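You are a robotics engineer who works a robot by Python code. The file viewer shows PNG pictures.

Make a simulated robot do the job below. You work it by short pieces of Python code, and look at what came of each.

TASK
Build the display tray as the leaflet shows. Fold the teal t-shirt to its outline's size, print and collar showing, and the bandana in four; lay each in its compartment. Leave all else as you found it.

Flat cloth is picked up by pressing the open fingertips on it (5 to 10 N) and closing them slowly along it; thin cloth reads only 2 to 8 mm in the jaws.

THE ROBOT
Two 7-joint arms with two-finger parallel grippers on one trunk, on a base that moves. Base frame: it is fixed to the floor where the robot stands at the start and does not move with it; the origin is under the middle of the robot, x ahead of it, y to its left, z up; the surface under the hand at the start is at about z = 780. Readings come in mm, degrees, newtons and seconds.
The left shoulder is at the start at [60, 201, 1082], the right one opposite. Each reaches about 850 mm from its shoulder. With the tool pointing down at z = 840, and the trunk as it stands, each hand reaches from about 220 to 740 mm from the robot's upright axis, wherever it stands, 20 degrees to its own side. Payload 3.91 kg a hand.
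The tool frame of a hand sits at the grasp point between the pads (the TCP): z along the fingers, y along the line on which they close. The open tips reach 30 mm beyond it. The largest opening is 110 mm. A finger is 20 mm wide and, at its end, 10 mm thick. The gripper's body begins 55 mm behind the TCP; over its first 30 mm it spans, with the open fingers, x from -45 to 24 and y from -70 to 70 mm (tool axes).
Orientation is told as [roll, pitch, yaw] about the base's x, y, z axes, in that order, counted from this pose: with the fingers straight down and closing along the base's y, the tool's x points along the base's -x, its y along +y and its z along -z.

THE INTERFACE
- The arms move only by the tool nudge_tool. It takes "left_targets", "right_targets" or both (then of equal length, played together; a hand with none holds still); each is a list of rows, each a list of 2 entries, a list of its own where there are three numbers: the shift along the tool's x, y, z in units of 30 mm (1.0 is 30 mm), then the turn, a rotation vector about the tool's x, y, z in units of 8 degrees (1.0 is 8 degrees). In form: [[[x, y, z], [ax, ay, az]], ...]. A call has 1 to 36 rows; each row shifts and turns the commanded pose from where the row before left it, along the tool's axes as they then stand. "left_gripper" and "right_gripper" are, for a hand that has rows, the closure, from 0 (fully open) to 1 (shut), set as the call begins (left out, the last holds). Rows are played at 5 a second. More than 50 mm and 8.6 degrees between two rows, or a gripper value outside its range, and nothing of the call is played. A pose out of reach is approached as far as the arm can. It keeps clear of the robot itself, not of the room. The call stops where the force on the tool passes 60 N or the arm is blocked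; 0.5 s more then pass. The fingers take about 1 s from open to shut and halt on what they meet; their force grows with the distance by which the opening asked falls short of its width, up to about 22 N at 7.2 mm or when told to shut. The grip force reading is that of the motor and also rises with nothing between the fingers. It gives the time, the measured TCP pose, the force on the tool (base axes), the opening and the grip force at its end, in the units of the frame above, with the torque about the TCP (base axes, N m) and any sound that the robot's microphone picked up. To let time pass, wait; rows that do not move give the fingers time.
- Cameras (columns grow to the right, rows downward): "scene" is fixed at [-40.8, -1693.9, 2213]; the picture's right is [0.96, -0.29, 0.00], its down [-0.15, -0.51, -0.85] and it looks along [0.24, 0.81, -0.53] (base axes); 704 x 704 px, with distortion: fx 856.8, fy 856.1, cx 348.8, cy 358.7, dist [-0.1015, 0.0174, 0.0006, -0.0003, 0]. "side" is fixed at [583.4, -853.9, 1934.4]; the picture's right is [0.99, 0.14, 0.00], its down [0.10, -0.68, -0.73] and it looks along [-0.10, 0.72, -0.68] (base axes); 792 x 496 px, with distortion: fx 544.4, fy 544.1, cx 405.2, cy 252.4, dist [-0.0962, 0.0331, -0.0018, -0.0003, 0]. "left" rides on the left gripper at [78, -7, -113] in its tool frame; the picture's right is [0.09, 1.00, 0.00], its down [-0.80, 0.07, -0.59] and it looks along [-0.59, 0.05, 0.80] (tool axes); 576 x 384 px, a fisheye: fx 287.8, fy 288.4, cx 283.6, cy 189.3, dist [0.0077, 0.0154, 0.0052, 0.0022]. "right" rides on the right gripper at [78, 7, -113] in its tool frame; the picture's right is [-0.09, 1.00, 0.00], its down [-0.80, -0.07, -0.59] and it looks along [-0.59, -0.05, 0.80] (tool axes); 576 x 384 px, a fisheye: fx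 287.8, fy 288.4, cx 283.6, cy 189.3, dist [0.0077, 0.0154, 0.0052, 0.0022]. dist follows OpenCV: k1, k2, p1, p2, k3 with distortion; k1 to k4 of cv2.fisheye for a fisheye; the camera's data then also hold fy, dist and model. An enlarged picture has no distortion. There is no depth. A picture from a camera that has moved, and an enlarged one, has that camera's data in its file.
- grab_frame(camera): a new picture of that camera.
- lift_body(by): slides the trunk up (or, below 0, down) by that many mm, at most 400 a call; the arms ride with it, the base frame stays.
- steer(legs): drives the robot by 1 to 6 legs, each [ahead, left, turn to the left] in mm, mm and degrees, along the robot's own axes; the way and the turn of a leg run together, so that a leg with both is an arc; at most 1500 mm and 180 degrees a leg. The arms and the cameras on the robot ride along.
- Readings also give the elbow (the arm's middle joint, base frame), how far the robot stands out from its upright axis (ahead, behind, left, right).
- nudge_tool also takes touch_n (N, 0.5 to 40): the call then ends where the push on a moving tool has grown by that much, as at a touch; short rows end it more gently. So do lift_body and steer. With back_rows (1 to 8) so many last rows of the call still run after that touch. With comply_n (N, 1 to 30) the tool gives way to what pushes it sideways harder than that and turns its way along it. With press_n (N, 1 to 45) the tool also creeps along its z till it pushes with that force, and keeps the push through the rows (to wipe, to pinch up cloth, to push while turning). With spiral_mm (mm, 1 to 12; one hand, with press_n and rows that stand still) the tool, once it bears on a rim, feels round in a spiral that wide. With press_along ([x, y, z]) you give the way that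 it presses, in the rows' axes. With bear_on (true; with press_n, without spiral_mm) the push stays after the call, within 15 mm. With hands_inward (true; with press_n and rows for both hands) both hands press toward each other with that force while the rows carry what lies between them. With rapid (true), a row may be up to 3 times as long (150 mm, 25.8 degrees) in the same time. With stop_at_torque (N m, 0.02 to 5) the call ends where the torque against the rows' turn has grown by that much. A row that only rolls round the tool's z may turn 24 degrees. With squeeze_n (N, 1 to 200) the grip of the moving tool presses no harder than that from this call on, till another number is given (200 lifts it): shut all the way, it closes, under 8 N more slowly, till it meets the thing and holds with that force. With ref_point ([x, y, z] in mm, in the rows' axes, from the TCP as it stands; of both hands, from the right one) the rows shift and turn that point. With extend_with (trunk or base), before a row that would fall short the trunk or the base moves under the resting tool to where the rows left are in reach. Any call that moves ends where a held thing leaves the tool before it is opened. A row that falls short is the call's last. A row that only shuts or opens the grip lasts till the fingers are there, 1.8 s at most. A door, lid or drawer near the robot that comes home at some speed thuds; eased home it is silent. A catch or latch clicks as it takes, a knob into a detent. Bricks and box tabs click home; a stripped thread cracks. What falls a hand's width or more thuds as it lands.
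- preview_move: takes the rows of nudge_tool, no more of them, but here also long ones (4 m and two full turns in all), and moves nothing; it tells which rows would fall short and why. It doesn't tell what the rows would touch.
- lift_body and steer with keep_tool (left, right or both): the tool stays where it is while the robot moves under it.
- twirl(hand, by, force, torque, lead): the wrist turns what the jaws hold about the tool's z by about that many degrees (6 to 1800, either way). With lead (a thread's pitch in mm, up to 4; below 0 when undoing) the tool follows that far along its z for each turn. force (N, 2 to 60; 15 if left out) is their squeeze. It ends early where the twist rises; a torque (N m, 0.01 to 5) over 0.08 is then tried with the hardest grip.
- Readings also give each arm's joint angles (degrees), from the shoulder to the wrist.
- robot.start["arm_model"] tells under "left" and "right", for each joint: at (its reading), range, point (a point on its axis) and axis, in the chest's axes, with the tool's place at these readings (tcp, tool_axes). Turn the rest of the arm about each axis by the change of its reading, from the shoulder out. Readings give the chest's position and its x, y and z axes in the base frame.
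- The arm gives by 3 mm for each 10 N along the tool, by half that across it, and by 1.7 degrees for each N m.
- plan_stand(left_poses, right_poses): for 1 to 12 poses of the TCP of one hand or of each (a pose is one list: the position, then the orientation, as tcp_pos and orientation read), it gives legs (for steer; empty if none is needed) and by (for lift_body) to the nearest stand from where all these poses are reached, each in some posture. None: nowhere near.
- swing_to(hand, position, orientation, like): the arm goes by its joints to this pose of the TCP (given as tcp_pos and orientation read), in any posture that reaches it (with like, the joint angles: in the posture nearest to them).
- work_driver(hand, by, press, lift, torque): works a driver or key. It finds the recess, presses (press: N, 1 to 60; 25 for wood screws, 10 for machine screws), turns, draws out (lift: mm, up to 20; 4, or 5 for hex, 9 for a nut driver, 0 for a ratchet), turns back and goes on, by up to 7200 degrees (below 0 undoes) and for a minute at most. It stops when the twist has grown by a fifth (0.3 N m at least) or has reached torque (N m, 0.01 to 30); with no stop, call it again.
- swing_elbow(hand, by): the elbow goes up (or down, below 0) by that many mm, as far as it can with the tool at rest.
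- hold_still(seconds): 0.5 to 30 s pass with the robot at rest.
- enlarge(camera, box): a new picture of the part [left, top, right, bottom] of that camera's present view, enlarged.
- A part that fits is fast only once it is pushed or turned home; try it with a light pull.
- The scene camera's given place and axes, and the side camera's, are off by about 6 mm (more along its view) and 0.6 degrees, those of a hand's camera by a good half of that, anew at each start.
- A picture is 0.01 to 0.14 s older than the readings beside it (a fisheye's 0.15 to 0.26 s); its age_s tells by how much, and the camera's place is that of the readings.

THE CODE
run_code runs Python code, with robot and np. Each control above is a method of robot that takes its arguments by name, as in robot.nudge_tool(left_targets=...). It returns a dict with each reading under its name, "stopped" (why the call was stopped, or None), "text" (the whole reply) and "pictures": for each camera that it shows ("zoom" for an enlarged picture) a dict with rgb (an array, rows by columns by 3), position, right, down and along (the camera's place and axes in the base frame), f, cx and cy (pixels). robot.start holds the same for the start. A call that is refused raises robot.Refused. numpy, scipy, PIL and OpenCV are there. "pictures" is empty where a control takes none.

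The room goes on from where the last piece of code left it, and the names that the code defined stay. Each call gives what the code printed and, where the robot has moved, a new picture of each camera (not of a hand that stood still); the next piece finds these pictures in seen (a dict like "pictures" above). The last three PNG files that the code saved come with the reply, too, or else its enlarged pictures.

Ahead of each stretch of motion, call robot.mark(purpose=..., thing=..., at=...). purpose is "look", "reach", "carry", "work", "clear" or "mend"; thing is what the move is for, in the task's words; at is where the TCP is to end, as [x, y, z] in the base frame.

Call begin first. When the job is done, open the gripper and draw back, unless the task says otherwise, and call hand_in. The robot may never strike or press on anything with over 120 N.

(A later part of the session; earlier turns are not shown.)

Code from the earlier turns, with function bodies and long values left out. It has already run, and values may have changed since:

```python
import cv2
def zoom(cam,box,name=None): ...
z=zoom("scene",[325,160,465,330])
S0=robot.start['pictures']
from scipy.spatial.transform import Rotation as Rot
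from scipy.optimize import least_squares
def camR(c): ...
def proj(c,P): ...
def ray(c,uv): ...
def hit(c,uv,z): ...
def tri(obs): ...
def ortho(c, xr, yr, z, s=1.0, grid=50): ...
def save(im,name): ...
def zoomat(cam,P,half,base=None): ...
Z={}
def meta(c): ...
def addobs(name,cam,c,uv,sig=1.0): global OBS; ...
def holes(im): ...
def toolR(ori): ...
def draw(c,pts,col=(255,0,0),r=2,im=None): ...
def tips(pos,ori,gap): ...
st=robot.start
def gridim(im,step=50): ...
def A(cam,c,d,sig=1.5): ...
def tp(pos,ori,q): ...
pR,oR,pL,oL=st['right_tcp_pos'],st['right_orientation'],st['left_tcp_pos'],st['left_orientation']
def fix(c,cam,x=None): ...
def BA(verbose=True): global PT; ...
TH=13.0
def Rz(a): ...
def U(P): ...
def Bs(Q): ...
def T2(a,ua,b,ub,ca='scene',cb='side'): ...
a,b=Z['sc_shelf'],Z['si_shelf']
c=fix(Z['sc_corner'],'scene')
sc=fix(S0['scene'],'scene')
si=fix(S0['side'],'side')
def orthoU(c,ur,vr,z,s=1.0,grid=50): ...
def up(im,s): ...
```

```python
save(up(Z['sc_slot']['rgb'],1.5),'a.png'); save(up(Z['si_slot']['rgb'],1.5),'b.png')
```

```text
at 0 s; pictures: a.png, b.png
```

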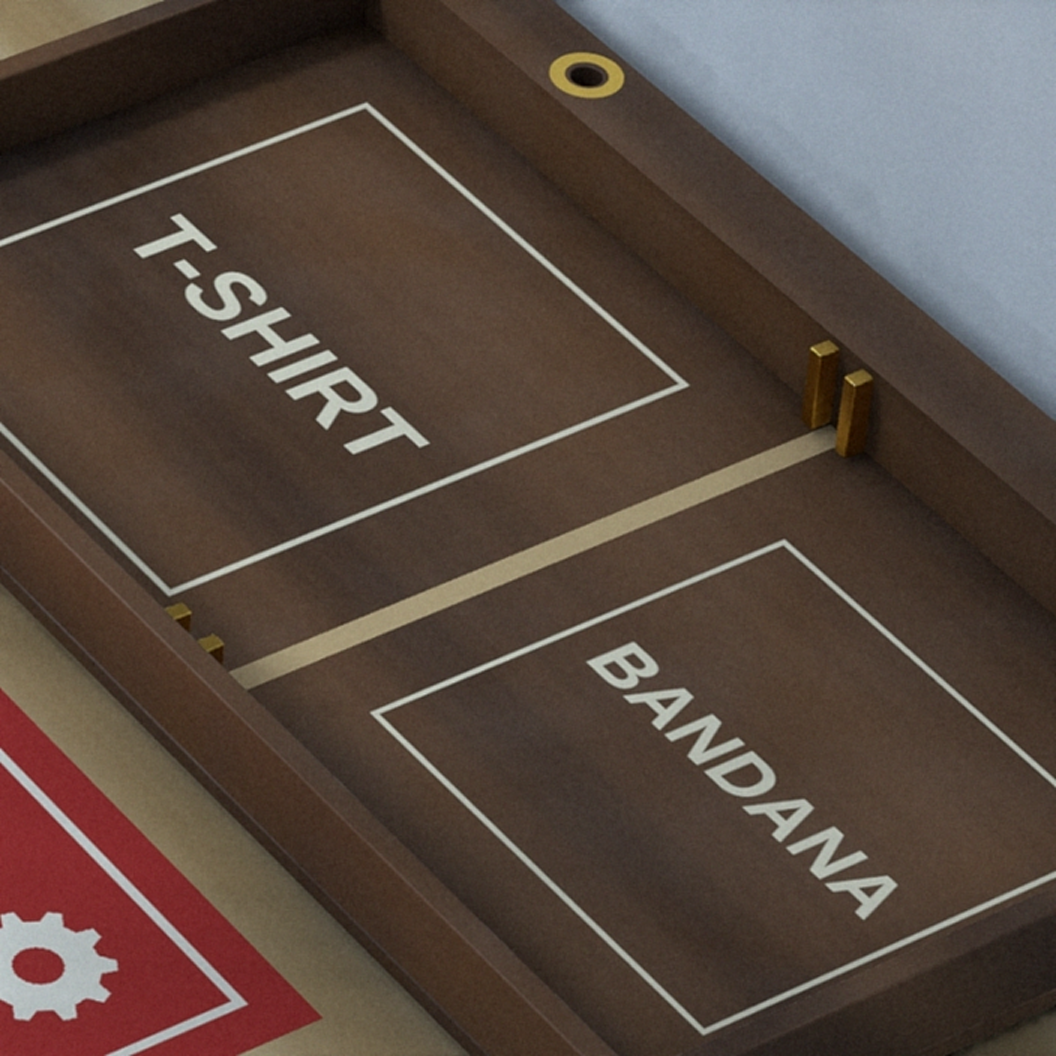

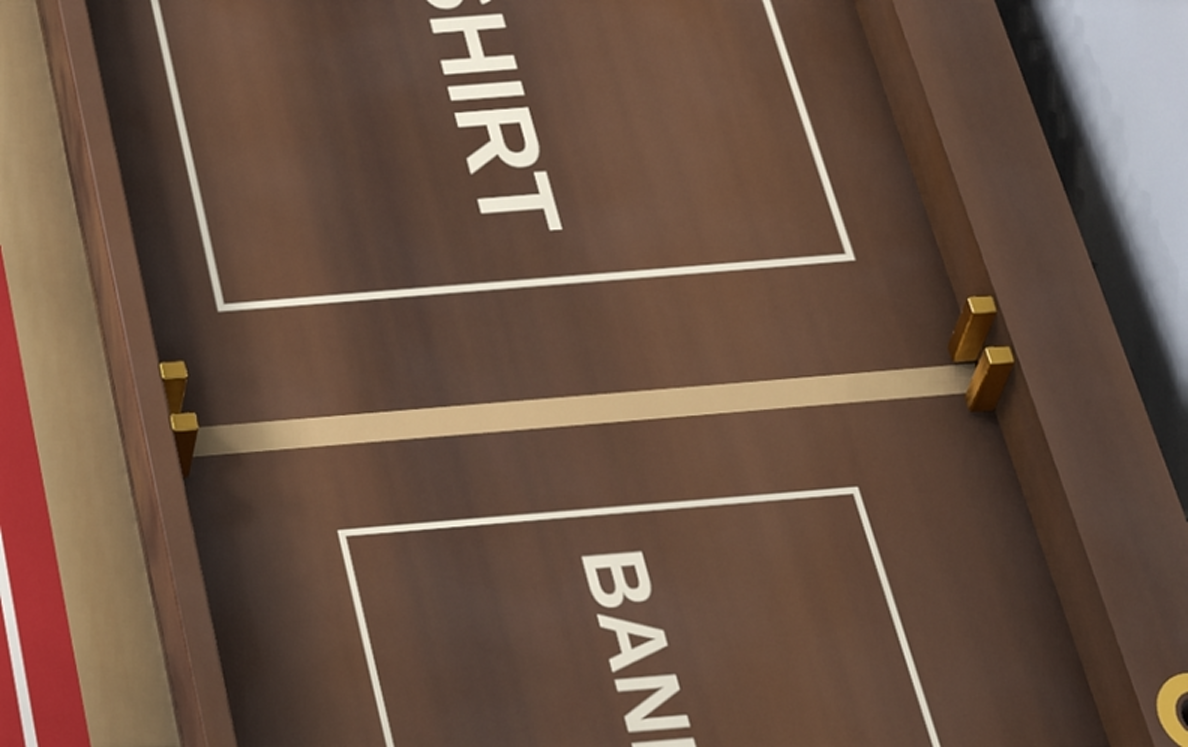

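```python
def dn(p,s=1.5): return ((p[0]+.5)/s-.5,(p[1]+.5)/s-.5)
def TT(name,a,ua,b,ub,s=1.5):
    P,r=T2(a,dn(ua,s),b,dn(ub,s)); print(name,P,r.round(2)); return P
a,b=Z['sc_div'],Z['si_div']
TT('div top far mid',a,(283,277),b,(535,73))
TT('div top near mid',a,(770,651),b,(738,589))
TT('div top near front',a,(760,655),b,(727,590))
TT('div bottom near mid',a,(764,784),b,(717,682))
TT('div bottom far front',a,(272,409),b,(512,171))
TT('sign top near front',a,(929,588),b,(921,564))
TT('sign top near back',a,(998,563),b,(995,558))
TT('sign bot near front',a,(923,724),b,(900,660))
TT('Hm',a,(663,327),b,(831,219)); TT('Hr',a,(920,538),b,(939,508))
TT('clip top',a,(628,671),b,(650,537))
a,b=Z['sc_slot'],Z['si_slot']
TT('guide back L',a,(823,347),b,(981,304)); TT('guide back R',a,(858,376),b,(999,354))
TT('guide front L',a,(178,609),b,(173,370)); TT('guide front R',a,(210,641),b,(184,421))
c=fix(b,'side')
for p in [(196,427),(194,457),(972,364),(968,394)]: print('stripe',U(hit(c,dn(p),788.1)))
for p in [(160,363),(186,362),(188,377),(171,413),(197,412),(967,297),(992,296),(997,311),(985,348),(1010,346)]: print('guide',U(hit(c,dn(p),816)))
# gripper
a,b=Z['sc_fR'],Z['si_fR']
def toolT(ua,ub,n):
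    P,r=tri([(fix(a,'scene'),ua),(fix(b,'side'),ub)]); print(n,toolR(oR).T@(P-pR),r)
toolT((307,219),(336,206),'led')
toolT((249,265),(286,227),'rail corner top +x')
toolT((405,235),(447,238),'rail corner top -x')
toolT((405,292),(445,282),'rail corner bottom -x')
toolT((434,187),(543,172),'box corner bottom')
toolT((433,92),(553,52),'box corner top')
toolT((326,362),(338,331),'finger screw')
toolT((317,113),(385,102),'flange screw')
```

```text
div top far mid [714.6 140.3 827.8] [0.1 0.1]
div top near mid [730.2 -78.2 829.2] [0.1 0.1]
div top near front [726.9 -78.3 829.2] [0.1 0.1]
div bottom near mid [729.3 -79.6 787.5] [0.2 0.2]
div bottom far front [710.6 137.7 785.9] [0.3 0.3]
sign top near front [787.6 -69.4 823.9] [0.1 0.1]
sign top near back [809.6 -69.9 824.6] [0. 0.]
sign bot near front [788.4 -69.8 779.2] [0.1 0.1]
Hm [795.2  69.8 825. ] [0.2 0.2]
Hr [798.3 -49.7 824.6] [0.1 0.1]
clip top [718.6 -30.4 797.3] [0. 0.]
guide back L [ 812.1 -370.8  814. ] [0.1 0.1]
guide back R [ 812.3 -385.2  814.1] [0. 0.]
guide front L [ 597.4 -371.3  814.8] [0.1 0.1]
guide front R [ 597.6 -385.3  814.4] [0.1 0.1]
stripe [ 605.6 -373.7  788.1]
stripe [ 603.4 -381.9  788.1]
stripe [ 814.4 -374.   788.1]
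stripe [ 810.6 -382.3  788.1]
guide [ 594.2 -369.6  816. ]
guide [ 600.9 -369.9  816. ]
guide [ 600.6 -374.1  816. ]
guide [ 594.4 -383.6  816. ]
guide [ 601.1 -383.9  816. ]
guide [ 808.4 -369.6  816. ]
guide [ 815.  -369.9  816. ]
guide [ 814.9 -374.2  816. ]
guide [ 808.5 -384.2  816. ]
guide [ 815.1 -384.2  816. ]
led [  6.8 -55.5 -88.2] [0.1 0.1]
rail corner top +x [ 23.  -53.8 -74.2] [0.5 0.5]
rail corner top -x [-23.8 -50.6 -72.9] [0.3 0.3]
rail corner bottom -x [-23.  -53.2 -55.1] [0.1 0.1]
box corner bottom [-45.1 -11.6 -58.7] [0.4 0.4]
box corner top [-47.6   9.6 -82.2] [4.8 4.8]
finger screw [  5.7 -70.2 -48.7] [0. 0.]
flange screw [  -3.6  -30.3 -105.8] [0.1 0.1]
at 0 s; pictures: none, as the robot has not moved
```

```python
Z['sc_ch']=zoom('scene',[60,350,280,570]); Z['si_ch']=zoom('side',[110,240,350,440]); Z['si_wr']=zoom('side',[280,40,480,240])
```

```text
at 0 s; pictures: 040_zoom.png, 041_zoom.png, 042_zoom.png
```

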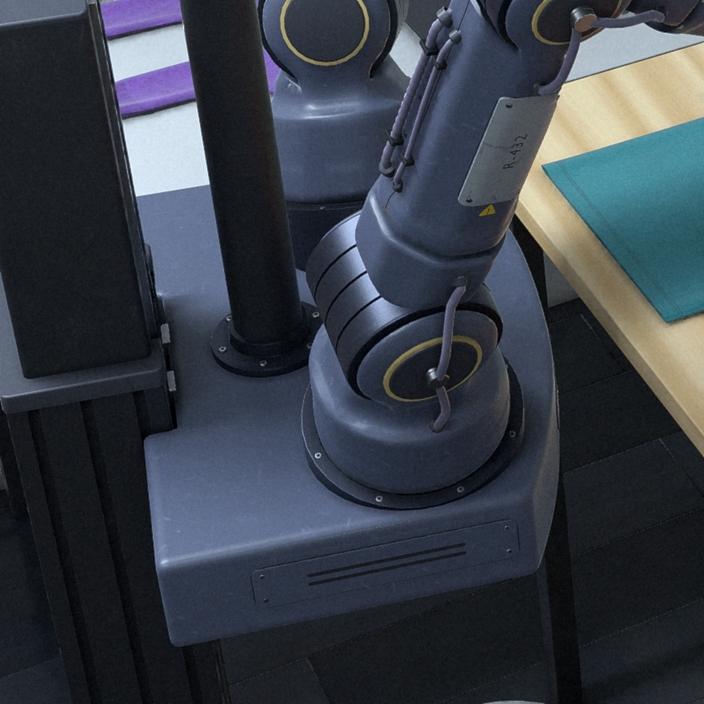

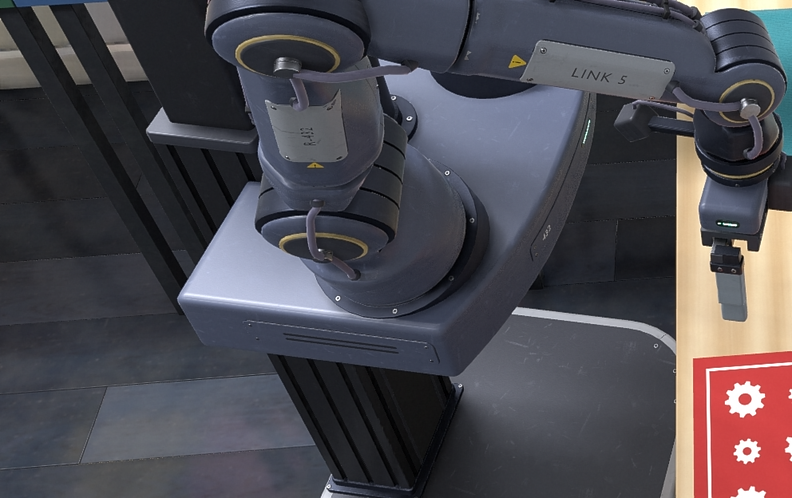

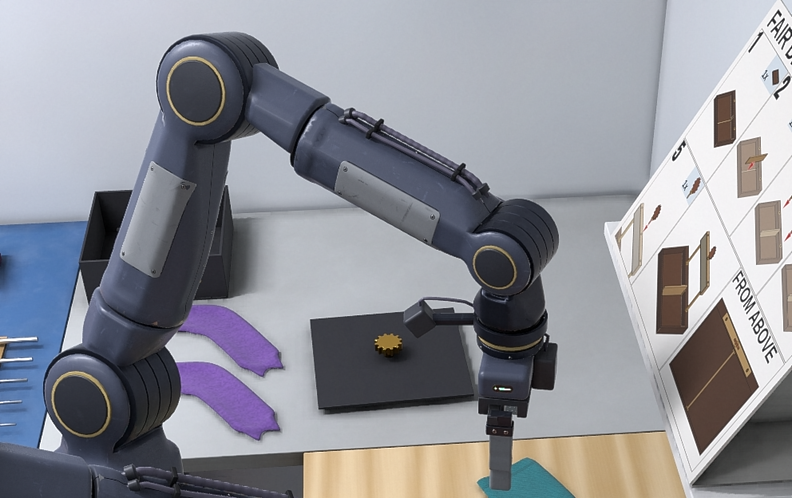

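```python
a,b=Z['sc_ch'],Z['si_ch']
for n,ua,ub in [('front bot',(538,573),(457,377)),('back bot',(174,646),(203,346)),('back top',(158,562),(179,298)),('front top',(541,488),(441,326))]:
    print(n,tri([(fix(a,'scene'),ua),(fix(b,'side'),ub)]))
c=fix(b,'side')
for p in [(590,95),(575,180),(535,262),(597,110),(583,190)]: print(hit(c,p,915),hit(c,p,850))
print('table leg',U(hit(fix(a,'scene'),(520,230),700)))
c=fix(Z['si_wr'],'side'); w=np.array([477,192,1291.]); rr=np.linalg.norm(w-c['position'])/c['f']; print('mm/px at wrist',rr, proj(c,w), proj(c,st['left_elbow']))
AM=st['arm_model']
def fk(h,q):
    m=AM[h]; R=np.eye(3); t=np.zeros(3); pts=[]
    for i in range(7):
        p=R@np.array(m['point'][i])+t; a=R@np.array(m['axis'][i]); a/=np.linalg.norm(a); pts.append(p)
        Ri=Rot.from_rotvec(a*np.radians(q[i]-m['at'][i])).as_matrix()
        R=Ri@R; t=Ri@(t-p)+p
    return R@np.array(m['tcp'])+t, R@np.array(m['tool_axes']).T, np.array(pts)
def ik(h,P,R,chest,q0=None,w=0.02,elb=None):
    # chest=(pos,Rmat) in same frame as P,R
    cp,cR=chest; P=cR.T@(np.array(P,float)-cp); R=cR.T@R
    q0=np.array(AM[h]['at'] if q0 is None else q0,float); rg=np.array(AM[h]['range'])
    def f(q):
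        p,r,pts=fk(h,q)
        e=[p-P,Rot.from_matrix(r.T@R).as_rotvec()*300,w*(q-q0)]
        if elb is not None: e.append([0.05*((cR@pts[3]+cp)[2]-elb)])
        return np.concatenate(e)
    s=least_squares(f,np.clip(q0,rg[:,0]+1,rg[:,1]-1),bounds=(rg[:,0],rg[:,1]))
    p,r,pts=fk(h,s.x)
    return s.x,np.linalg.norm(s.fun[:6]),pts@cR.T+cp
```

```text
front bot (array([ 130.7, -229.9,  839.2]), array([0.7, 0.7]))
back bot (array([-127. , -230. ,  839.8]), array([0.9, 0.9]))
back top (array([-126.5, -225.8,  914.7]), array([1.7, 1.7]))
front top (array([ 136.4, -233.3,  925.4]), array([3.7, 3.7]))
[183.6  79.  915. ] [157.9 138.4 850. ]
[201.2 -38.5 915. ] [176.6  13.4 850. ]
[ 192.1 -142.2  915. ] [167. -97. 850.]
[197.1  58.6 915. ] [172.2 116.6 850. ]
[212.9 -50.  915. ] [189.    1.1 850. ]
table leg [296.7 324.2 700. ]
mm/px at wrist 0.9179661114095796 [510.5 246.7] [216.7  85.9]
at 0 s; pictures: none, as the robot has not moved
```

```python
from scipy.spatial.transform import Slerp
R0=np.diag([-1,1,-1.])
def Rx(a): return Rot.from_euler('x',a,degrees=True).as_matrix()
def Ry(a): return Rot.from_euler('y',a,degrees=True).as_matrix()
def OR(yaw=0,tilt=0,roll=0):   # table frame; tilt>0 points the fingers along the yawed forward axis; roll about that axis
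    return Rz(yaw)@Rx(roll)@Ry(-tilt)@R0
def HOR(psi,up=1):
    zt=np.array([np.cos(np.radians(psi)),np.sin(np.radians(psi)),0]); y=np.array([0,0,up*1.]); return np.stack([np.cross(y,zt),y,zt],1)
LAST=dict(robot.start)
def upd(r):
    for k,v in r.items():
        if k not in('pictures',): LAST[k]=v
    return r
def pose(h): return U(LAST[h+'_tcp_pos']), Rz(-TH)@toolR(LAST[h+'_orientation'])
def ang(Ra,Rb): return np.degrees(np.linalg.norm(Rot.from_matrix(Ra.T@Rb).as_rotvec()))
def dense(start,wps,blend=25):
    P=[np.array(start[0],float)]; Rs=[start[1]]
    for p,R in wps: P.append(np.array(p,float)); Rs.append(Rs[-1] if R is None else R)
    pp=[P[0]]; qq=[Rot.from_matrix(Rs[0]).as_quat()]
    for i in range(1,len(P)):
        L=max(np.linalg.norm(P[i]-P[i-1]),ang(Rs[i-1],Rs[i])*5,1); n=int(np.ceil(L))
        t=np.linspace(0,1,n+1)[1:]; sl=Slerp([0,1],Rot.from_matrix([Rs[i-1],Rs[i]]))
        pp+=list(P[i-1]+t[:,None]*(P[i]-P[i-1])); qq+=list(sl(t).as_quat())
    pp=np.array(pp); qq=np.array(qq)
    for i in range(1,len(qq)):
        if qq[i]@qq[i-1]<0: qq[i]*=-1
    if blend and len(wps)>1:
        X=np.hstack([pp,qq]); C=np.vstack([np.zeros(7),np.cumsum(X,0)]); n=len(X)
        i=np.arange(n); w=np.minimum(np.minimum(i,n-1-i),int(blend))
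        X=(C[i+w+1]-C[i-w])/(2*w+1)[:,None]; pp,qq=X[:,:3],X[:,3:]
    return pp,Rot.from_quat(qq)
def sample(start,wps,step=35,astep=7,n=None,blend=25,ease=True):
    pp,rr=dense(start,wps,blend)
    d=np.maximum(np.linalg.norm(np.diff(pp,axis=0),axis=1)/step,np.degrees((rr[:-1].inv()*rr[1:]).magnitude())/astep)+1e-9
    s=np.concatenate([[0],np.cumsum(d)])
    def prof(n):
        w=np.ones(n)
        if ease and n>=4: w[0]=.6; w[-1]=.35; w[-2]=.75
        return w
    if n is None:
        n=1
        while prof(n).sum()<s[-1]-1e-6: n+=1
    t=np.cumsum(prof(n)); t=t/t[-1]*s[-1]; t[-1]=s[-1]
    P=np.stack([np.interp(t,s,pp[:,k]) for k in range(3)],1); Rm=Slerp(s,rr)(t).as_matrix()
    return list(zip(P,Rm))
def torows(start,seq):
    p,R=start; rows=[]
    for p2,R2 in seq:
        rows.append([(R.T@(p2-p)/30).tolist(),(np.degrees(Rot.from_matrix(R.T@R2).as_rotvec())/8).tolist()]); p,R=p2,R2
    return rows
def clos(gap): return float(np.clip(1-gap/110,0,1))
def eul(R):
    M=R@R0; e=Rot.from_matrix(M).as_euler('xyz',degrees=True); return e
def show(r=None,hands=('left','right')):
    if r is not None and r.get('stopped'): print('STOPPED:',r['stopped'])
    for h in hands:
        p,R=pose(h); print(h,'p',p,'rpy',eul(R),'F',U(LAST[h+'_force']),'T',np.round(U(LAST[h+'_torque']),2).tolist(),'gap',LAST[h+'_finger_gap'],'gf',LAST[h+'_gripper_force'],'elb',U(LAST[h+'_elbow']),'q',np.array(LAST[h+'_joint angles']))
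    print('t',LAST['clock'],'chest',U(LAST['chest position']))
    if r is not None:
        known=tuple(k for k in robot.start.keys())
        for l in r['text'].split('\n'):
            if not l.startswith(known): print('  |',l)
def plan(L=None,R=None,hold=0,**kw):
    W={'left':L,'right':R}; hs=[h for h in W if W[h] is not None]
    n=kw.pop('n',None) or max(len(sample(pose(h),W[h],**kw)) for h in hs)
    out={}
    for h in hs: out[h+'_targets']=torows(pose(h),sample(pose(h),W[h],n=n,**kw))+[[[0,0,0],[0,0,0]]]*hold
    return out
def go(L=None,R=None,gl=None,gr=None,step=35,astep=7,blend=25,n=None,hold=0,ease=True,quiet=False,**kw):
    a=plan(L,R,hold=hold,step=step,astep=astep,blend=blend,n=n,ease=ease)
    if gl is not None: a['left_gripper']=clos(gl)
    if gr is not None: a['right_gripper']=clos(gr)
    r=upd(robot.nudge_tool(**a,**kw))
    if not quiet: show(r,[h for h,w in(('left',L),('right',R)) if w is not None])
    return r
def pv(L=None,R=None,**kw):
    a=plan(L,R,**kw); r=robot.preview_move(**a); print(len(list(a.values())[0]),'rows:',r['text']); return r
def mark(purpose,thing,p): robot.mark(purpose=purpose,thing=thing,at=[float(round(x,1)) for x in Bs(p)])
for ub,vb in [(140,-100),(125,-110)]:
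    ch=(np.array([ub,vb,1082.]),np.eye(3)); print(ub,vb)
    for n,h,p,R in [('div pick','right',(722,30,822),OR(94,38)),('div put','right',(705,-378,824),OR(0,38)),('A pick','left',(464,-71,885),OR(-10,30)),('A put','left',(830,-243,895),OR(-10,30)),
        ('B pick','right',(494,-167,885),OR(0,30)),('B put','right',(830,-484,895),OR(0,30)),('sign pick','right',(796,10,815),OR(91.5,40)),('hand R','right',(600,-220,990),OR(90,40)),('hand L','left',(590,-160,982),HOR(-30)),
        ('sign put','left',(820,-360,940),HOR(-30)),('gear pick','right',(479,-119,840),OR(17,30)),('gear put','right',(830,-364,1000),OR(0,30))]:
        q,e,pts=ik(h,p,R,ch); print(' ',n,q.round(0),round(e,1),'elb',pts[3].round(0),'wr',pts[5].round(0))
```

```text
140 -100
  div pick [ -0.  86.  38.  54. -28.  46. -69.] 0.0 elb [ 535. -307. 1105.] wr [731. -96. 984.]
  div put [ -1.  53. -22. 104. -20. -17.   8.] 0.0 elb [ 467. -365. 1277.] wr [ 579. -378.  986.]
  A pick [  -4.   55.   39.  139. -116.   62.  128.] 0.0 elb [ 474.  150. 1272.] wr [ 363.  -53. 1063.]
  A put [-31.  86.  -6.  33. -29.  46.  34.] 0.0 elb [ 486.  -54. 1167.] wr [ 729. -225. 1073.]
  B pick [  -2.   49.   32.  138. -115.   57.  130.] 0.0 elb [ 453. -367. 1294.] wr [ 392. -167. 1063.]
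  B put [ 23.  56.   9.  61. -28.  31.  -5.] 0.0 elb [ 455. -469. 1224.] wr [ 728. -484. 1073.]
  sign pick [ -6.  96.  32.  23. -14.  61. -82.] 0.1 elb [ 532. -255. 1063.] wr [ 799. -122.  972.]
  hand R [ 43.  44.  56. 102. -20.  50. -73.] 0.0 elb [ 371. -534. 1256.] wr [ 600. -352. 1147.]
  hand L [ -70.   77.  -41.  128. -164.   84.  117.] 0.1 elb [ 312. -164. 1258.] wr [412. -58. 982.]
  sign put [ -42.   94.  -21.   50. -164.   40.   83.] 0.0 elb [ 448. -118. 1141.] wr [ 642. -258.  940.]
  gear pick [-60.  61. -27. 136.  10. -26.  17.] 0.0 elb [ 344. -118. 1326.] wr [ 381. -149. 1018.]
  gear put [  4.  46.   3.  67. -30.  38.  11.] 0.0 elb [ 441. -399. 1296.] wr [ 728. -364. 1178.]
125 -110
  div pick [ -3.  88.  37.  47. -25.  49. -71.] 0.0 elb [ 520. -296. 1098.] wr [731. -96. 984.]
  div put [ -3.  54. -23. 101. -19. -15.  10.] 0.0 elb [ 457. -364. 1273.] wr [ 579. -378.  986.]
  A pick [   0.   54.   39.  138. -117.   61.  124.] 0.0 elb [ 455.  160. 1271.] wr [ 363.  -53. 1063.]
  A put [-29.  88.  -5.  28. -28.  48.  31.] 0.0 elb [ 477.  -60. 1153.] wr [ 729. -225. 1073.]
  B pick [  -5.   49.   30.  134. -113.   55.  128.] 0.0 elb [ 438. -367. 1297.] wr [ 392. -167. 1063.]
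  B put [ 21.  58.   9.  57. -28.  33.  -5.] 0.0 elb [ 451. -469. 1216.] wr [ 728. -484. 1073.]
  sign pick [-12. 104.  25.   2.  -4.  71. -84.] 3.6 elb [ 503. -217. 1029.] wr [ 795. -123.  972.]
  hand R [ 39.  46.  54.  99. -20.  50. -72.] 0.0 elb [ 371. -535. 1252.] wr [ 600. -352. 1147.]
  hand L [ -74.   85.  -50.  127. -164.   81.  129.] 0.1 elb [ 275. -202. 1222.] wr [412. -58. 982.]
  sign put [ -42.   95.  -26.   48. -164.   38.   89.] 0.1 elb [ 433. -131. 1133.] wr [ 642. -258.  940.]
  gear pick [-61.  61. -28. 132.   9. -23.  18.] 0.0 elb [ 328. -125. 1324.] wr [ 381. -149. 1018.]
  gear put [  3.  49.   3.  63. -30.  40.  11.] 0.0 elb [ 437. -401. 1286.] wr [ 728. -364. 1178.]
at 0 s; pictures: none, as the robot has not moved
```

```python
def pvS(h,wps,off=(140,-100,0)):
    start=(np.array(LAST[h+'_tcp_pos']),toolR(LAST[h+'_orientation']))
    seq=[(np.array(p,float)-off,R) for p,R in wps]
    try:
        r=robot.preview_move(**{h+'_targets':torows(start,seq)}); print(h,r['text'])
    except robot.Refused as e: print('refused',e)
pvS('right',[((620,-120,990),OR(50,25)),((722,-10,880),OR(94,38)),((722,30,822),OR(94,38)),((722,30,865),OR(94,38)),((700,-200,900),OR(45,38)),((705,-378,880),OR(0,38)),((705,-378,824),OR(0,38)),((680,-378,900),OR(0,38)),((490,-167,1000),OR(0,22)),((494,-167,885),OR(0,22)),((494,-167,940),OR(0,22)),((830,-484,940),OR(0,22)),((830,-484,895),OR(0,22))])
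pvS('right',[((780,-484,960),OR(0,22)),((700,-200,960),OR(60,35)),((796,-30,870),OR(91.5,40)),((796,10,815),OR(91.5,40)),((796,10,850),OR(91.5,40)),((690,10,880),OR(91.5,40)),((680,-250,990),OR(90,40)),((650,-320,1060),OR(90,40)),((479,-119,940),OR(17,22)),((479,-119,840),OR(17,22)),((479,-119,900),OR(17,22)),((830,-364,1040),OR(0,22))])
pvS('left',[((500,50,1020),OR(0,20)),((450,-71,1000),OR(-10,22)),((464,-71,885),OR(-10,22)),((464,-71,940),OR(-10,22)),((830,-243,940),OR(-10,22)),((830,-243,895),OR(-10,22)),((760,-220,960),OR(-10,30)),((600,-130,982),HOR(-30)),((670,-180,982),HOR(-30)),((820,-360,980),HOR(-30)),((820,-360,940),HOR(-30)),((740,-320,940),HOR(-30))])
print(eul(HOR(-30)),HOR(-30))
```

```text
right every row is in reach
right every row is in reach
left left hand would fall short: row 8, 9, 10, 11, 12 (row 8: the arm would meet the other arm; short by 160.0 mm and 99.0 degrees; another posture of the arm reaches the last pose; with extend_with the robot looks for a place from which the rows are in reach)
[  90.    0. -120.] [[ 0.5  0.   0.9]
 [ 0.9  0.  -0.5]
 [-0.   1.   0. ]]
at 0 s; pictures: scene, side
```

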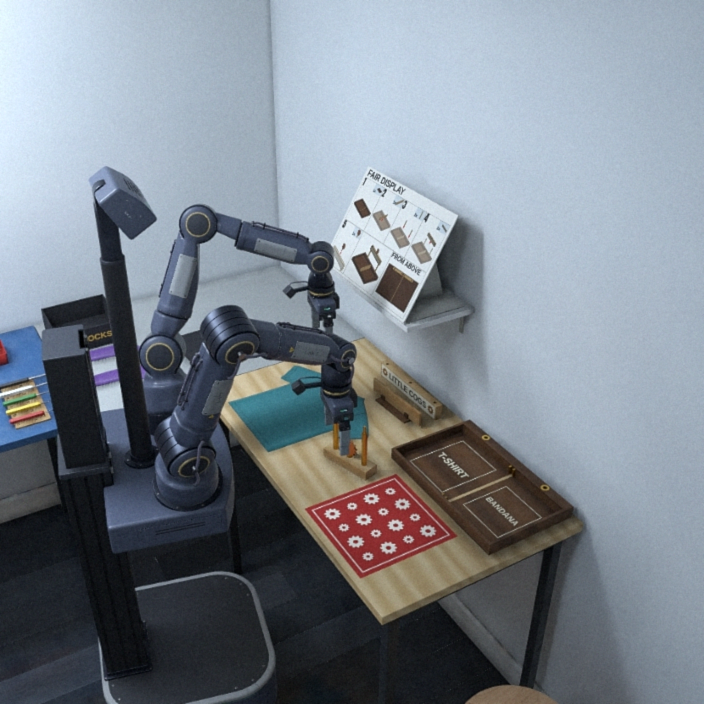

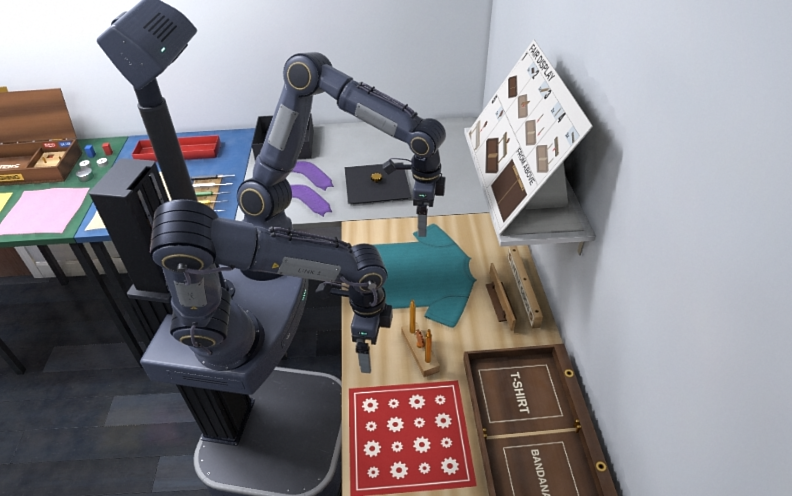

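```python
def pvS2(L,R,off=(140,-100,0)):
    a={}
    for h,w in(('left',L),('right',R)):
        start=(np.array(LAST[h+'_tcp_pos']),toolR(LAST[h+'_orientation']))
        a[h+'_targets']=torows(start,[(np.array(p,float)-off,R_) for p,R_ in w])
    try: print(robot.preview_move(**a)['text'])
    except robot.Refused as e: print('refused',e)
hr=((690,-270,960),OR(90,40))
pvS2([((560,80,1000),OR(0,22)),((600,-120,955),HOR(-30)),((680,-200,955),HOR(-30)),((680,-200,955),HOR(-30)),((820,-360,980),HOR(-30)),((820,-360,940),HOR(-30)),((740,-320,940),HOR(-30))],
     [((690,-300,1000),OR(90,40)),hr,hr,((650,-550,1060),OR(40,30)),((500,-500,1000),OR(0,20)),((500,-500,1000),OR(0,20)),((500,-500,1000),OR(0,20))])
Z['sc_rack']=zoomat('scene',Bs([480,-120,860])+[-25,0,0],40); Z['si_rack']=zoomat('side',Bs([480,-120,865])+[8,0,0],66)
Z['sc_K']=zoomat('scene',Bs([830,-364,816])+[-25,0,0],55); Z['si_Kl']=zoomat('side',Bs([830,-243,816])+[8,0,0],66); Z['si_Kr']=zoomat('side',Bs([830,-470,816])+[8,0,0],66)
save(up(Z['sc_rack']['rgb'],1.5),'a.png'); save(up(Z['si_rack']['rgb'],2),'b.png')
ims=[orthoU(fix(Z[k],c),(810,850),(v-20,v+20),816,10,10) for k,c,v in[('sc_K','scene',-243),('si_Kl','side',-243),('sc_K','scene',-484),('si_Kr','side',-484)]]
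save(np.hstack(ims),'c.png')
```

```text
every row is in reach
at 0 s; pictures: scene, side, a.png, b.png, c.png
```

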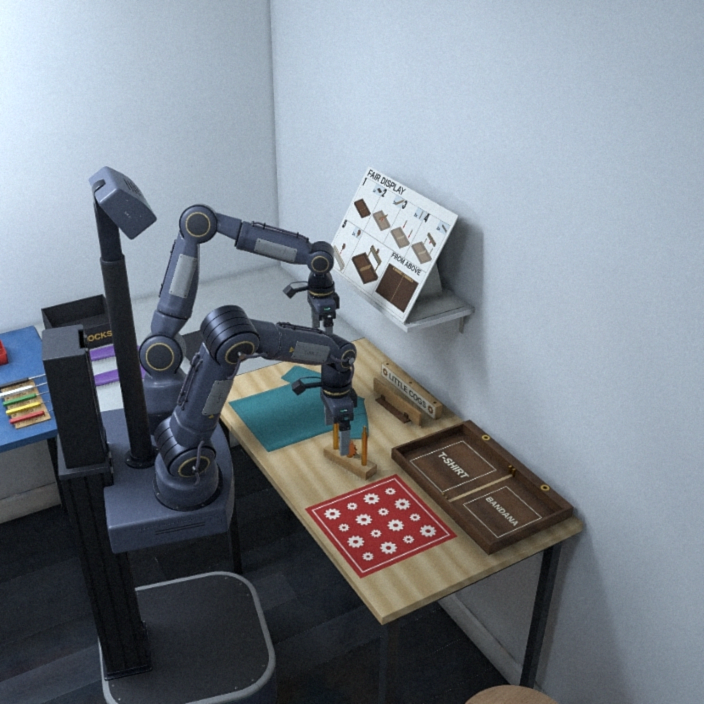

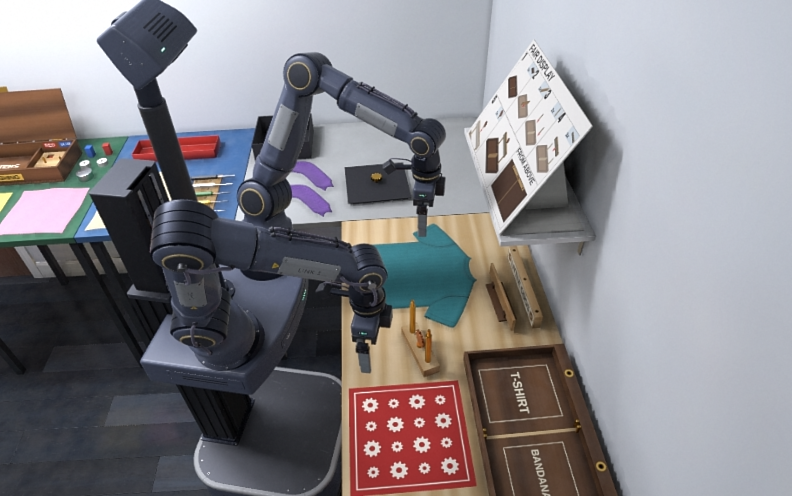

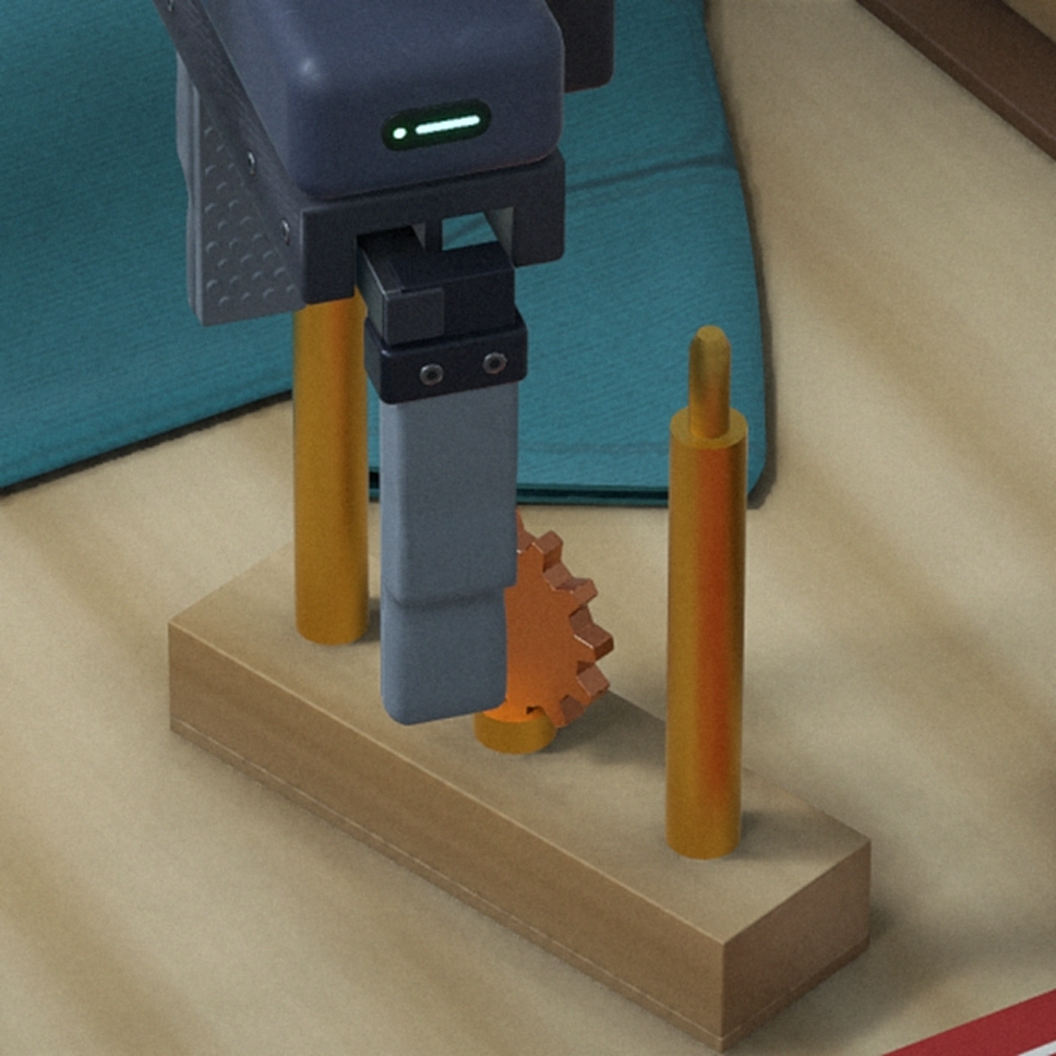

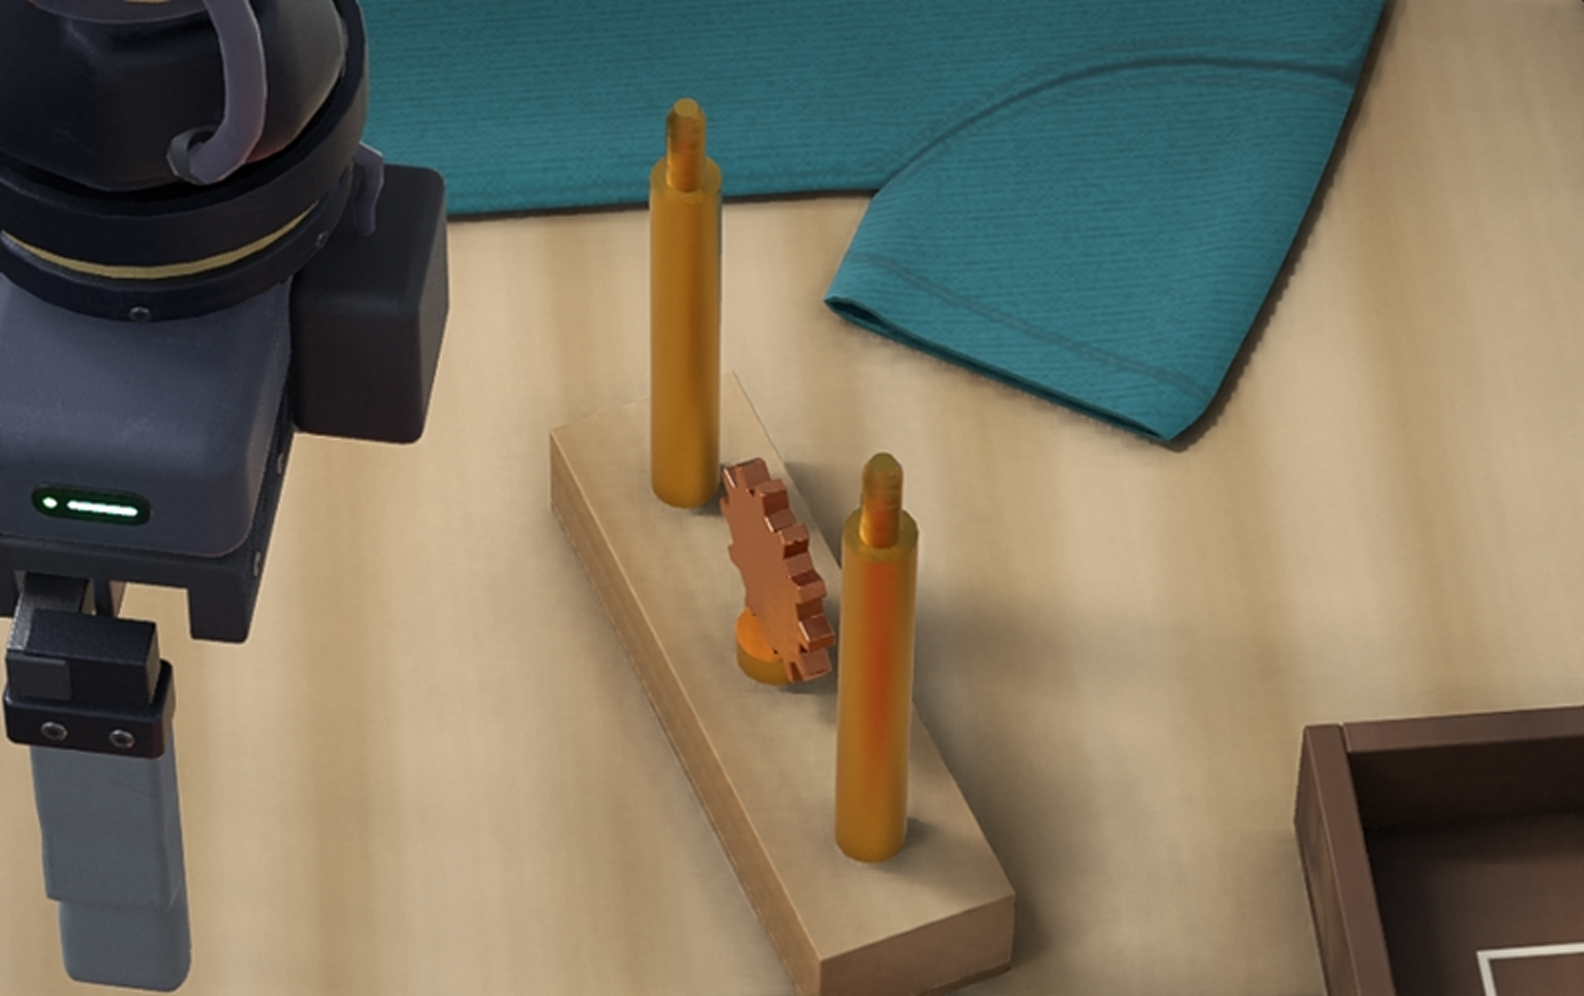

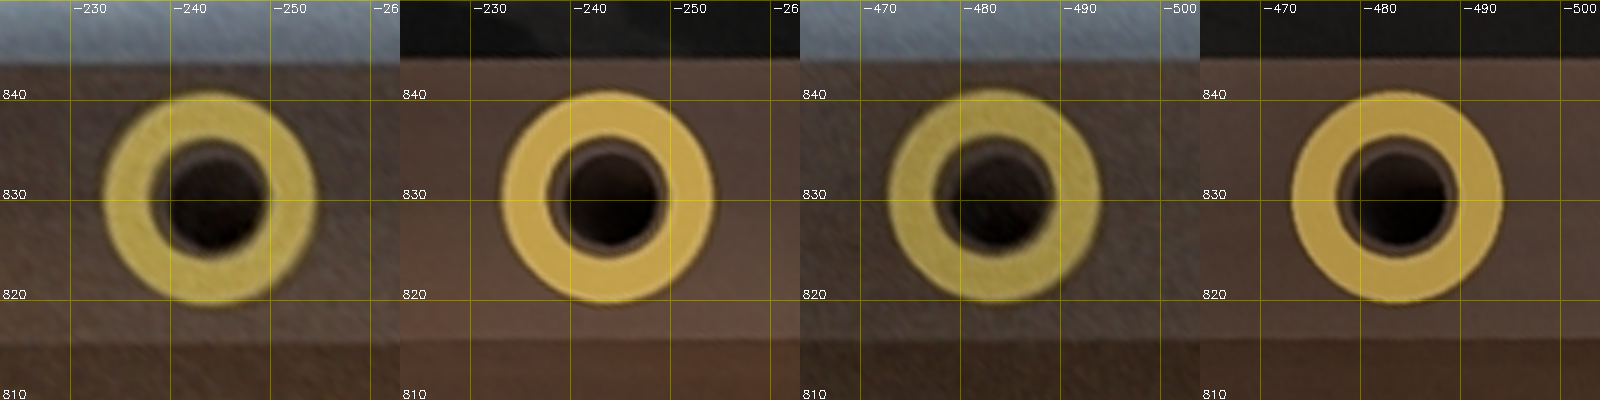

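```python
a,b=Z['sc_rack'],Z['si_rack']
def T3(name,ua,ub):
    P,r=T2(a,dn(ua,1.5),b,dn(ub,2)); print(name,P,r.round(2)); return P
T3('B top',(710,331),(883,461)); T3('B shoulder',(709,427),(881,533)); T3('B foot',(704,836),(871,835)); T3('A foot',(332,624),(685,483)); T3('collar top',(515,714),(771,633))
c=fix(b,'side')
print('A top',U(hit(c,dn((686,107),2),929)),'A sh',U(hit(c,dn((686,180),2),906)),'dia',75/2*np.linalg.norm(Bs([494,-167,900])-c['position'])/c['f'],40/2*np.linalg.norm(Bs([494,-167,920])-c['position'])/c['f'])
mark('reach','post',U([380,170,1020]))
q=go(L=[(U([380,170,1020]),Rz(-TH)@OR(0,10))],gl=50)
```

```text
B top [ 493.8 -167.1  929.8] [0.1 0.1]
B shoulder [ 494.  -166.8  906.8] [0.2 0.2]
B foot [ 494.1 -167.4  806.9] [0.1 0.1]
A foot [464.3 -71.8 806.5] [0.1 0.1]
collar top [ 479.  -117.9  810.4] [1.3 1.3]
A top [464.2 -71.3 929. ] A sh [464.3 -71.  906. ] dia 15.033803108374265 7.920956151735041
left p [ 408.2   80.6 1021.2] rpy [  0.1  -9.9 -13. ] F [ 0.5  0.2 -0.5] T [-0.02, 0.05, 0.0] gap 50.4 gf 0.1 elb [ 184.2  264.3 1400. ] q [-16.2  10.7  -0.9 121.6 -30.3  47.1  34.3]
t 2.1 chest [   1.5   -0.3 1082.2]
  | left joints allow a turn about the tool's z of: [210.0, -140.0]
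at 2 s; pictures: scene, left, side
```

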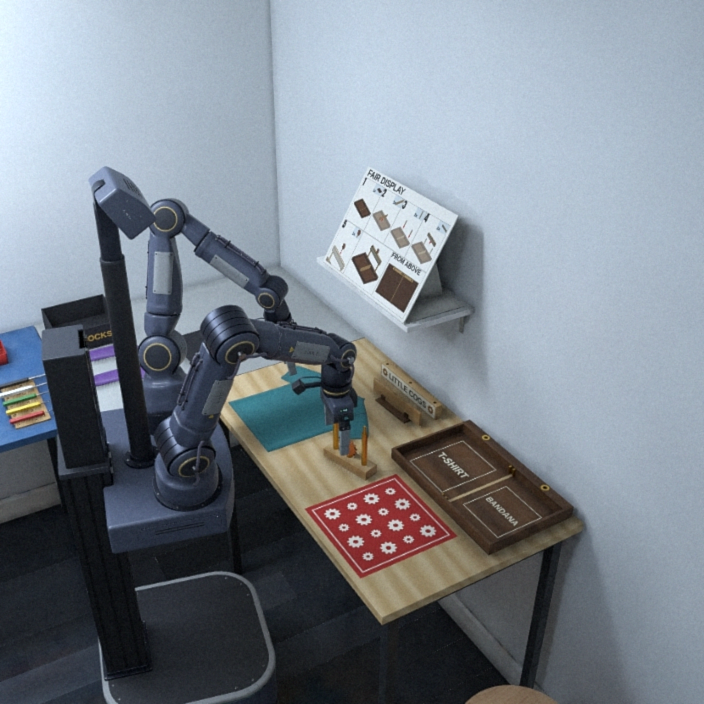

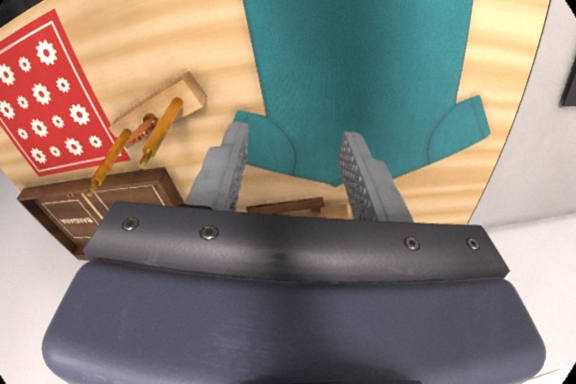

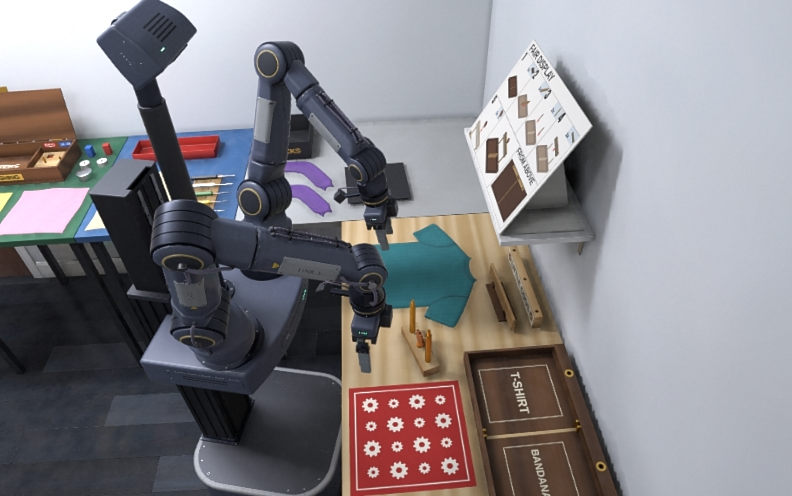

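```python
mark('reach','divider',[549,-275,1034])
r=upd(robot.steer(legs=[[153,-76,12.9]])); show(r); print(r['robot x, y, heading'],r['chest axes'])
```

```text
left p [ 520.5   77.4 1020.4] rpy [ 0.1 -9.8  0.2] F [ 0.7  0.2 -0.1] T [-0.01, 0.07, 0.0] gap 50.4 gf 0.1 elb [ 260.9  205.6 1400. ] q [-16.3  10.7  -0.9 121.8 -30.3  47.   34.4]
right p [ 552.5 -267.3 1033.8] rpy [0.1 0.2 0.2] F [-0.1 -0.2  0.2] T [0.02, -0.03, 0.0] gap 110.0 gf 0.0 elb [ 305.4 -388.7 1390. ] q [ -9.7  18.1   3.6 107.8 -23.6  61.2  26. ]
t 3.9 chest [ 143.6  -94.1 1082.2]
[159.2, -57.6, 13.4] [[0.9736, 0.2284, -0.0018], [-0.2284, 0.9736, 0.0001], [0.0018, 0.0003, 1.0]]
at 4 s; pictures: scene, right, left, side
```

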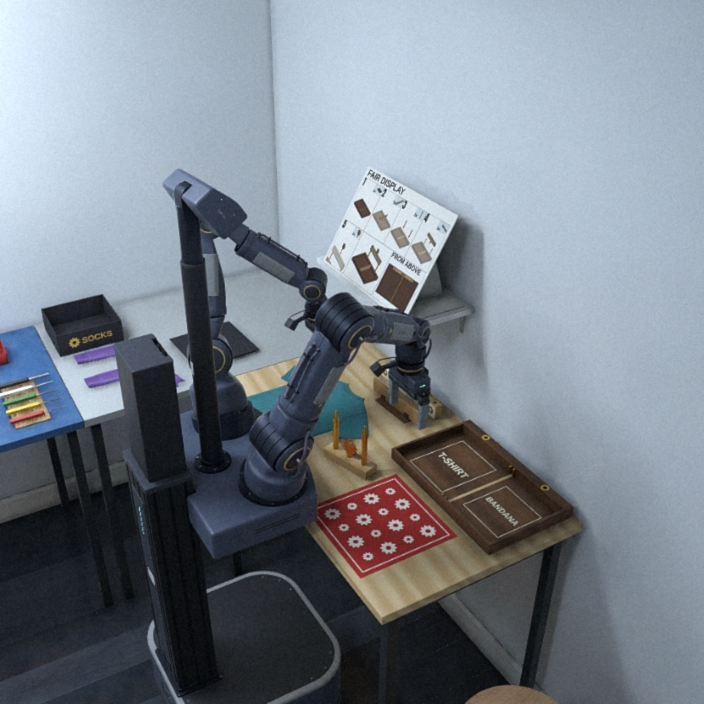

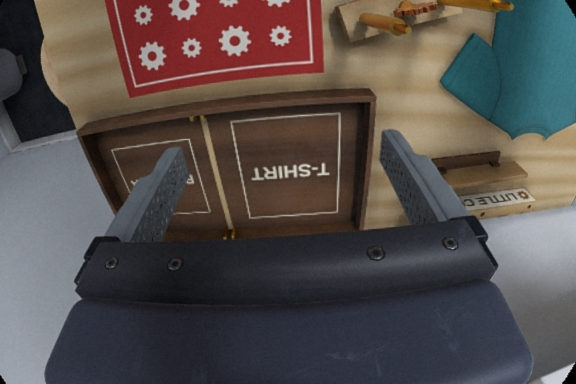

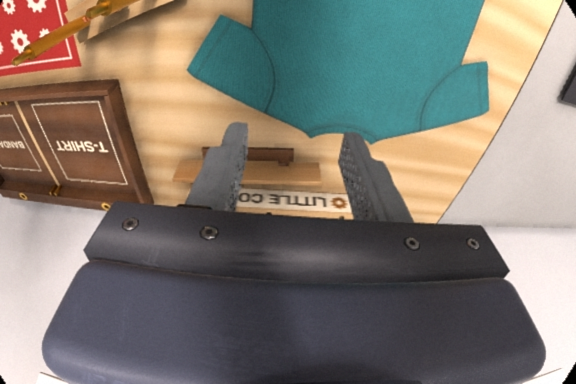

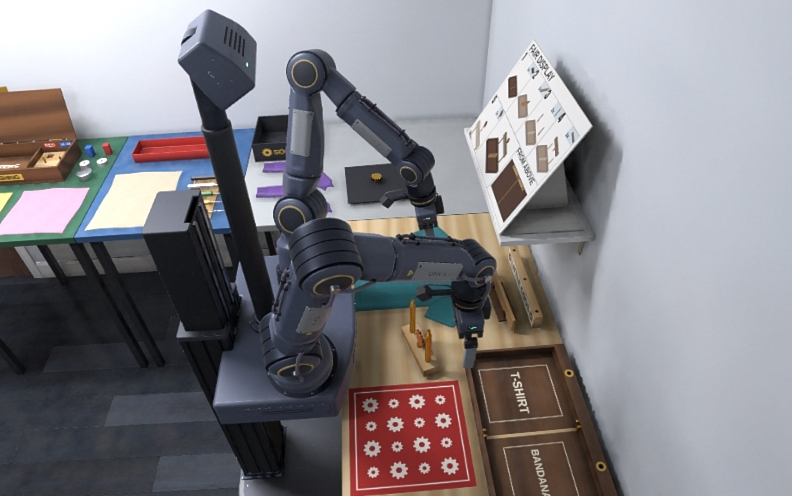

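```python
def cur(cam): return robot.grab_frame(camera=cam)['pictures'][cam]
def zU(cam,Q,half):
    c=fix(cur(cam),cam); u,v=proj(c,Bs(Q)); H_,W_=c['rgb'].shape[:2]; hh=half*H_/W_ if cam=='side' else half
    zz=zoom(cam,[float(max(0,u-half)),float(max(0,v-hh)),float(min(W_,u+half)),float(min(H_,v+hh))])
    return zz
def drawU(c,pts,**k): return draw(c,Bs(np.array(pts,float)),**k)
Z['r2']=zoom('right',[170,80,390,250]); Z['l2']=zoom('left',[0,70,170,225]); Z['l2b']=zoom('left',[160,110,380,230])
allp=np.array([PT[n] for n in PT])
save(np.hstack([draw(fix(Z['r2'],'right'),allp),draw(fix(Z['l2'],'left'),allp)]),'a.png')
save(np.hstack([orthoU(fix(Z['r2'],'right'),(590,830),(-420,-180),788,3,10),orthoU(fix(Z['l2'],'left'),(590,830),(-420,-180),788,3,10)]),'b.png')
```

```text
at 4 s; pictures: a.png, b.png
```

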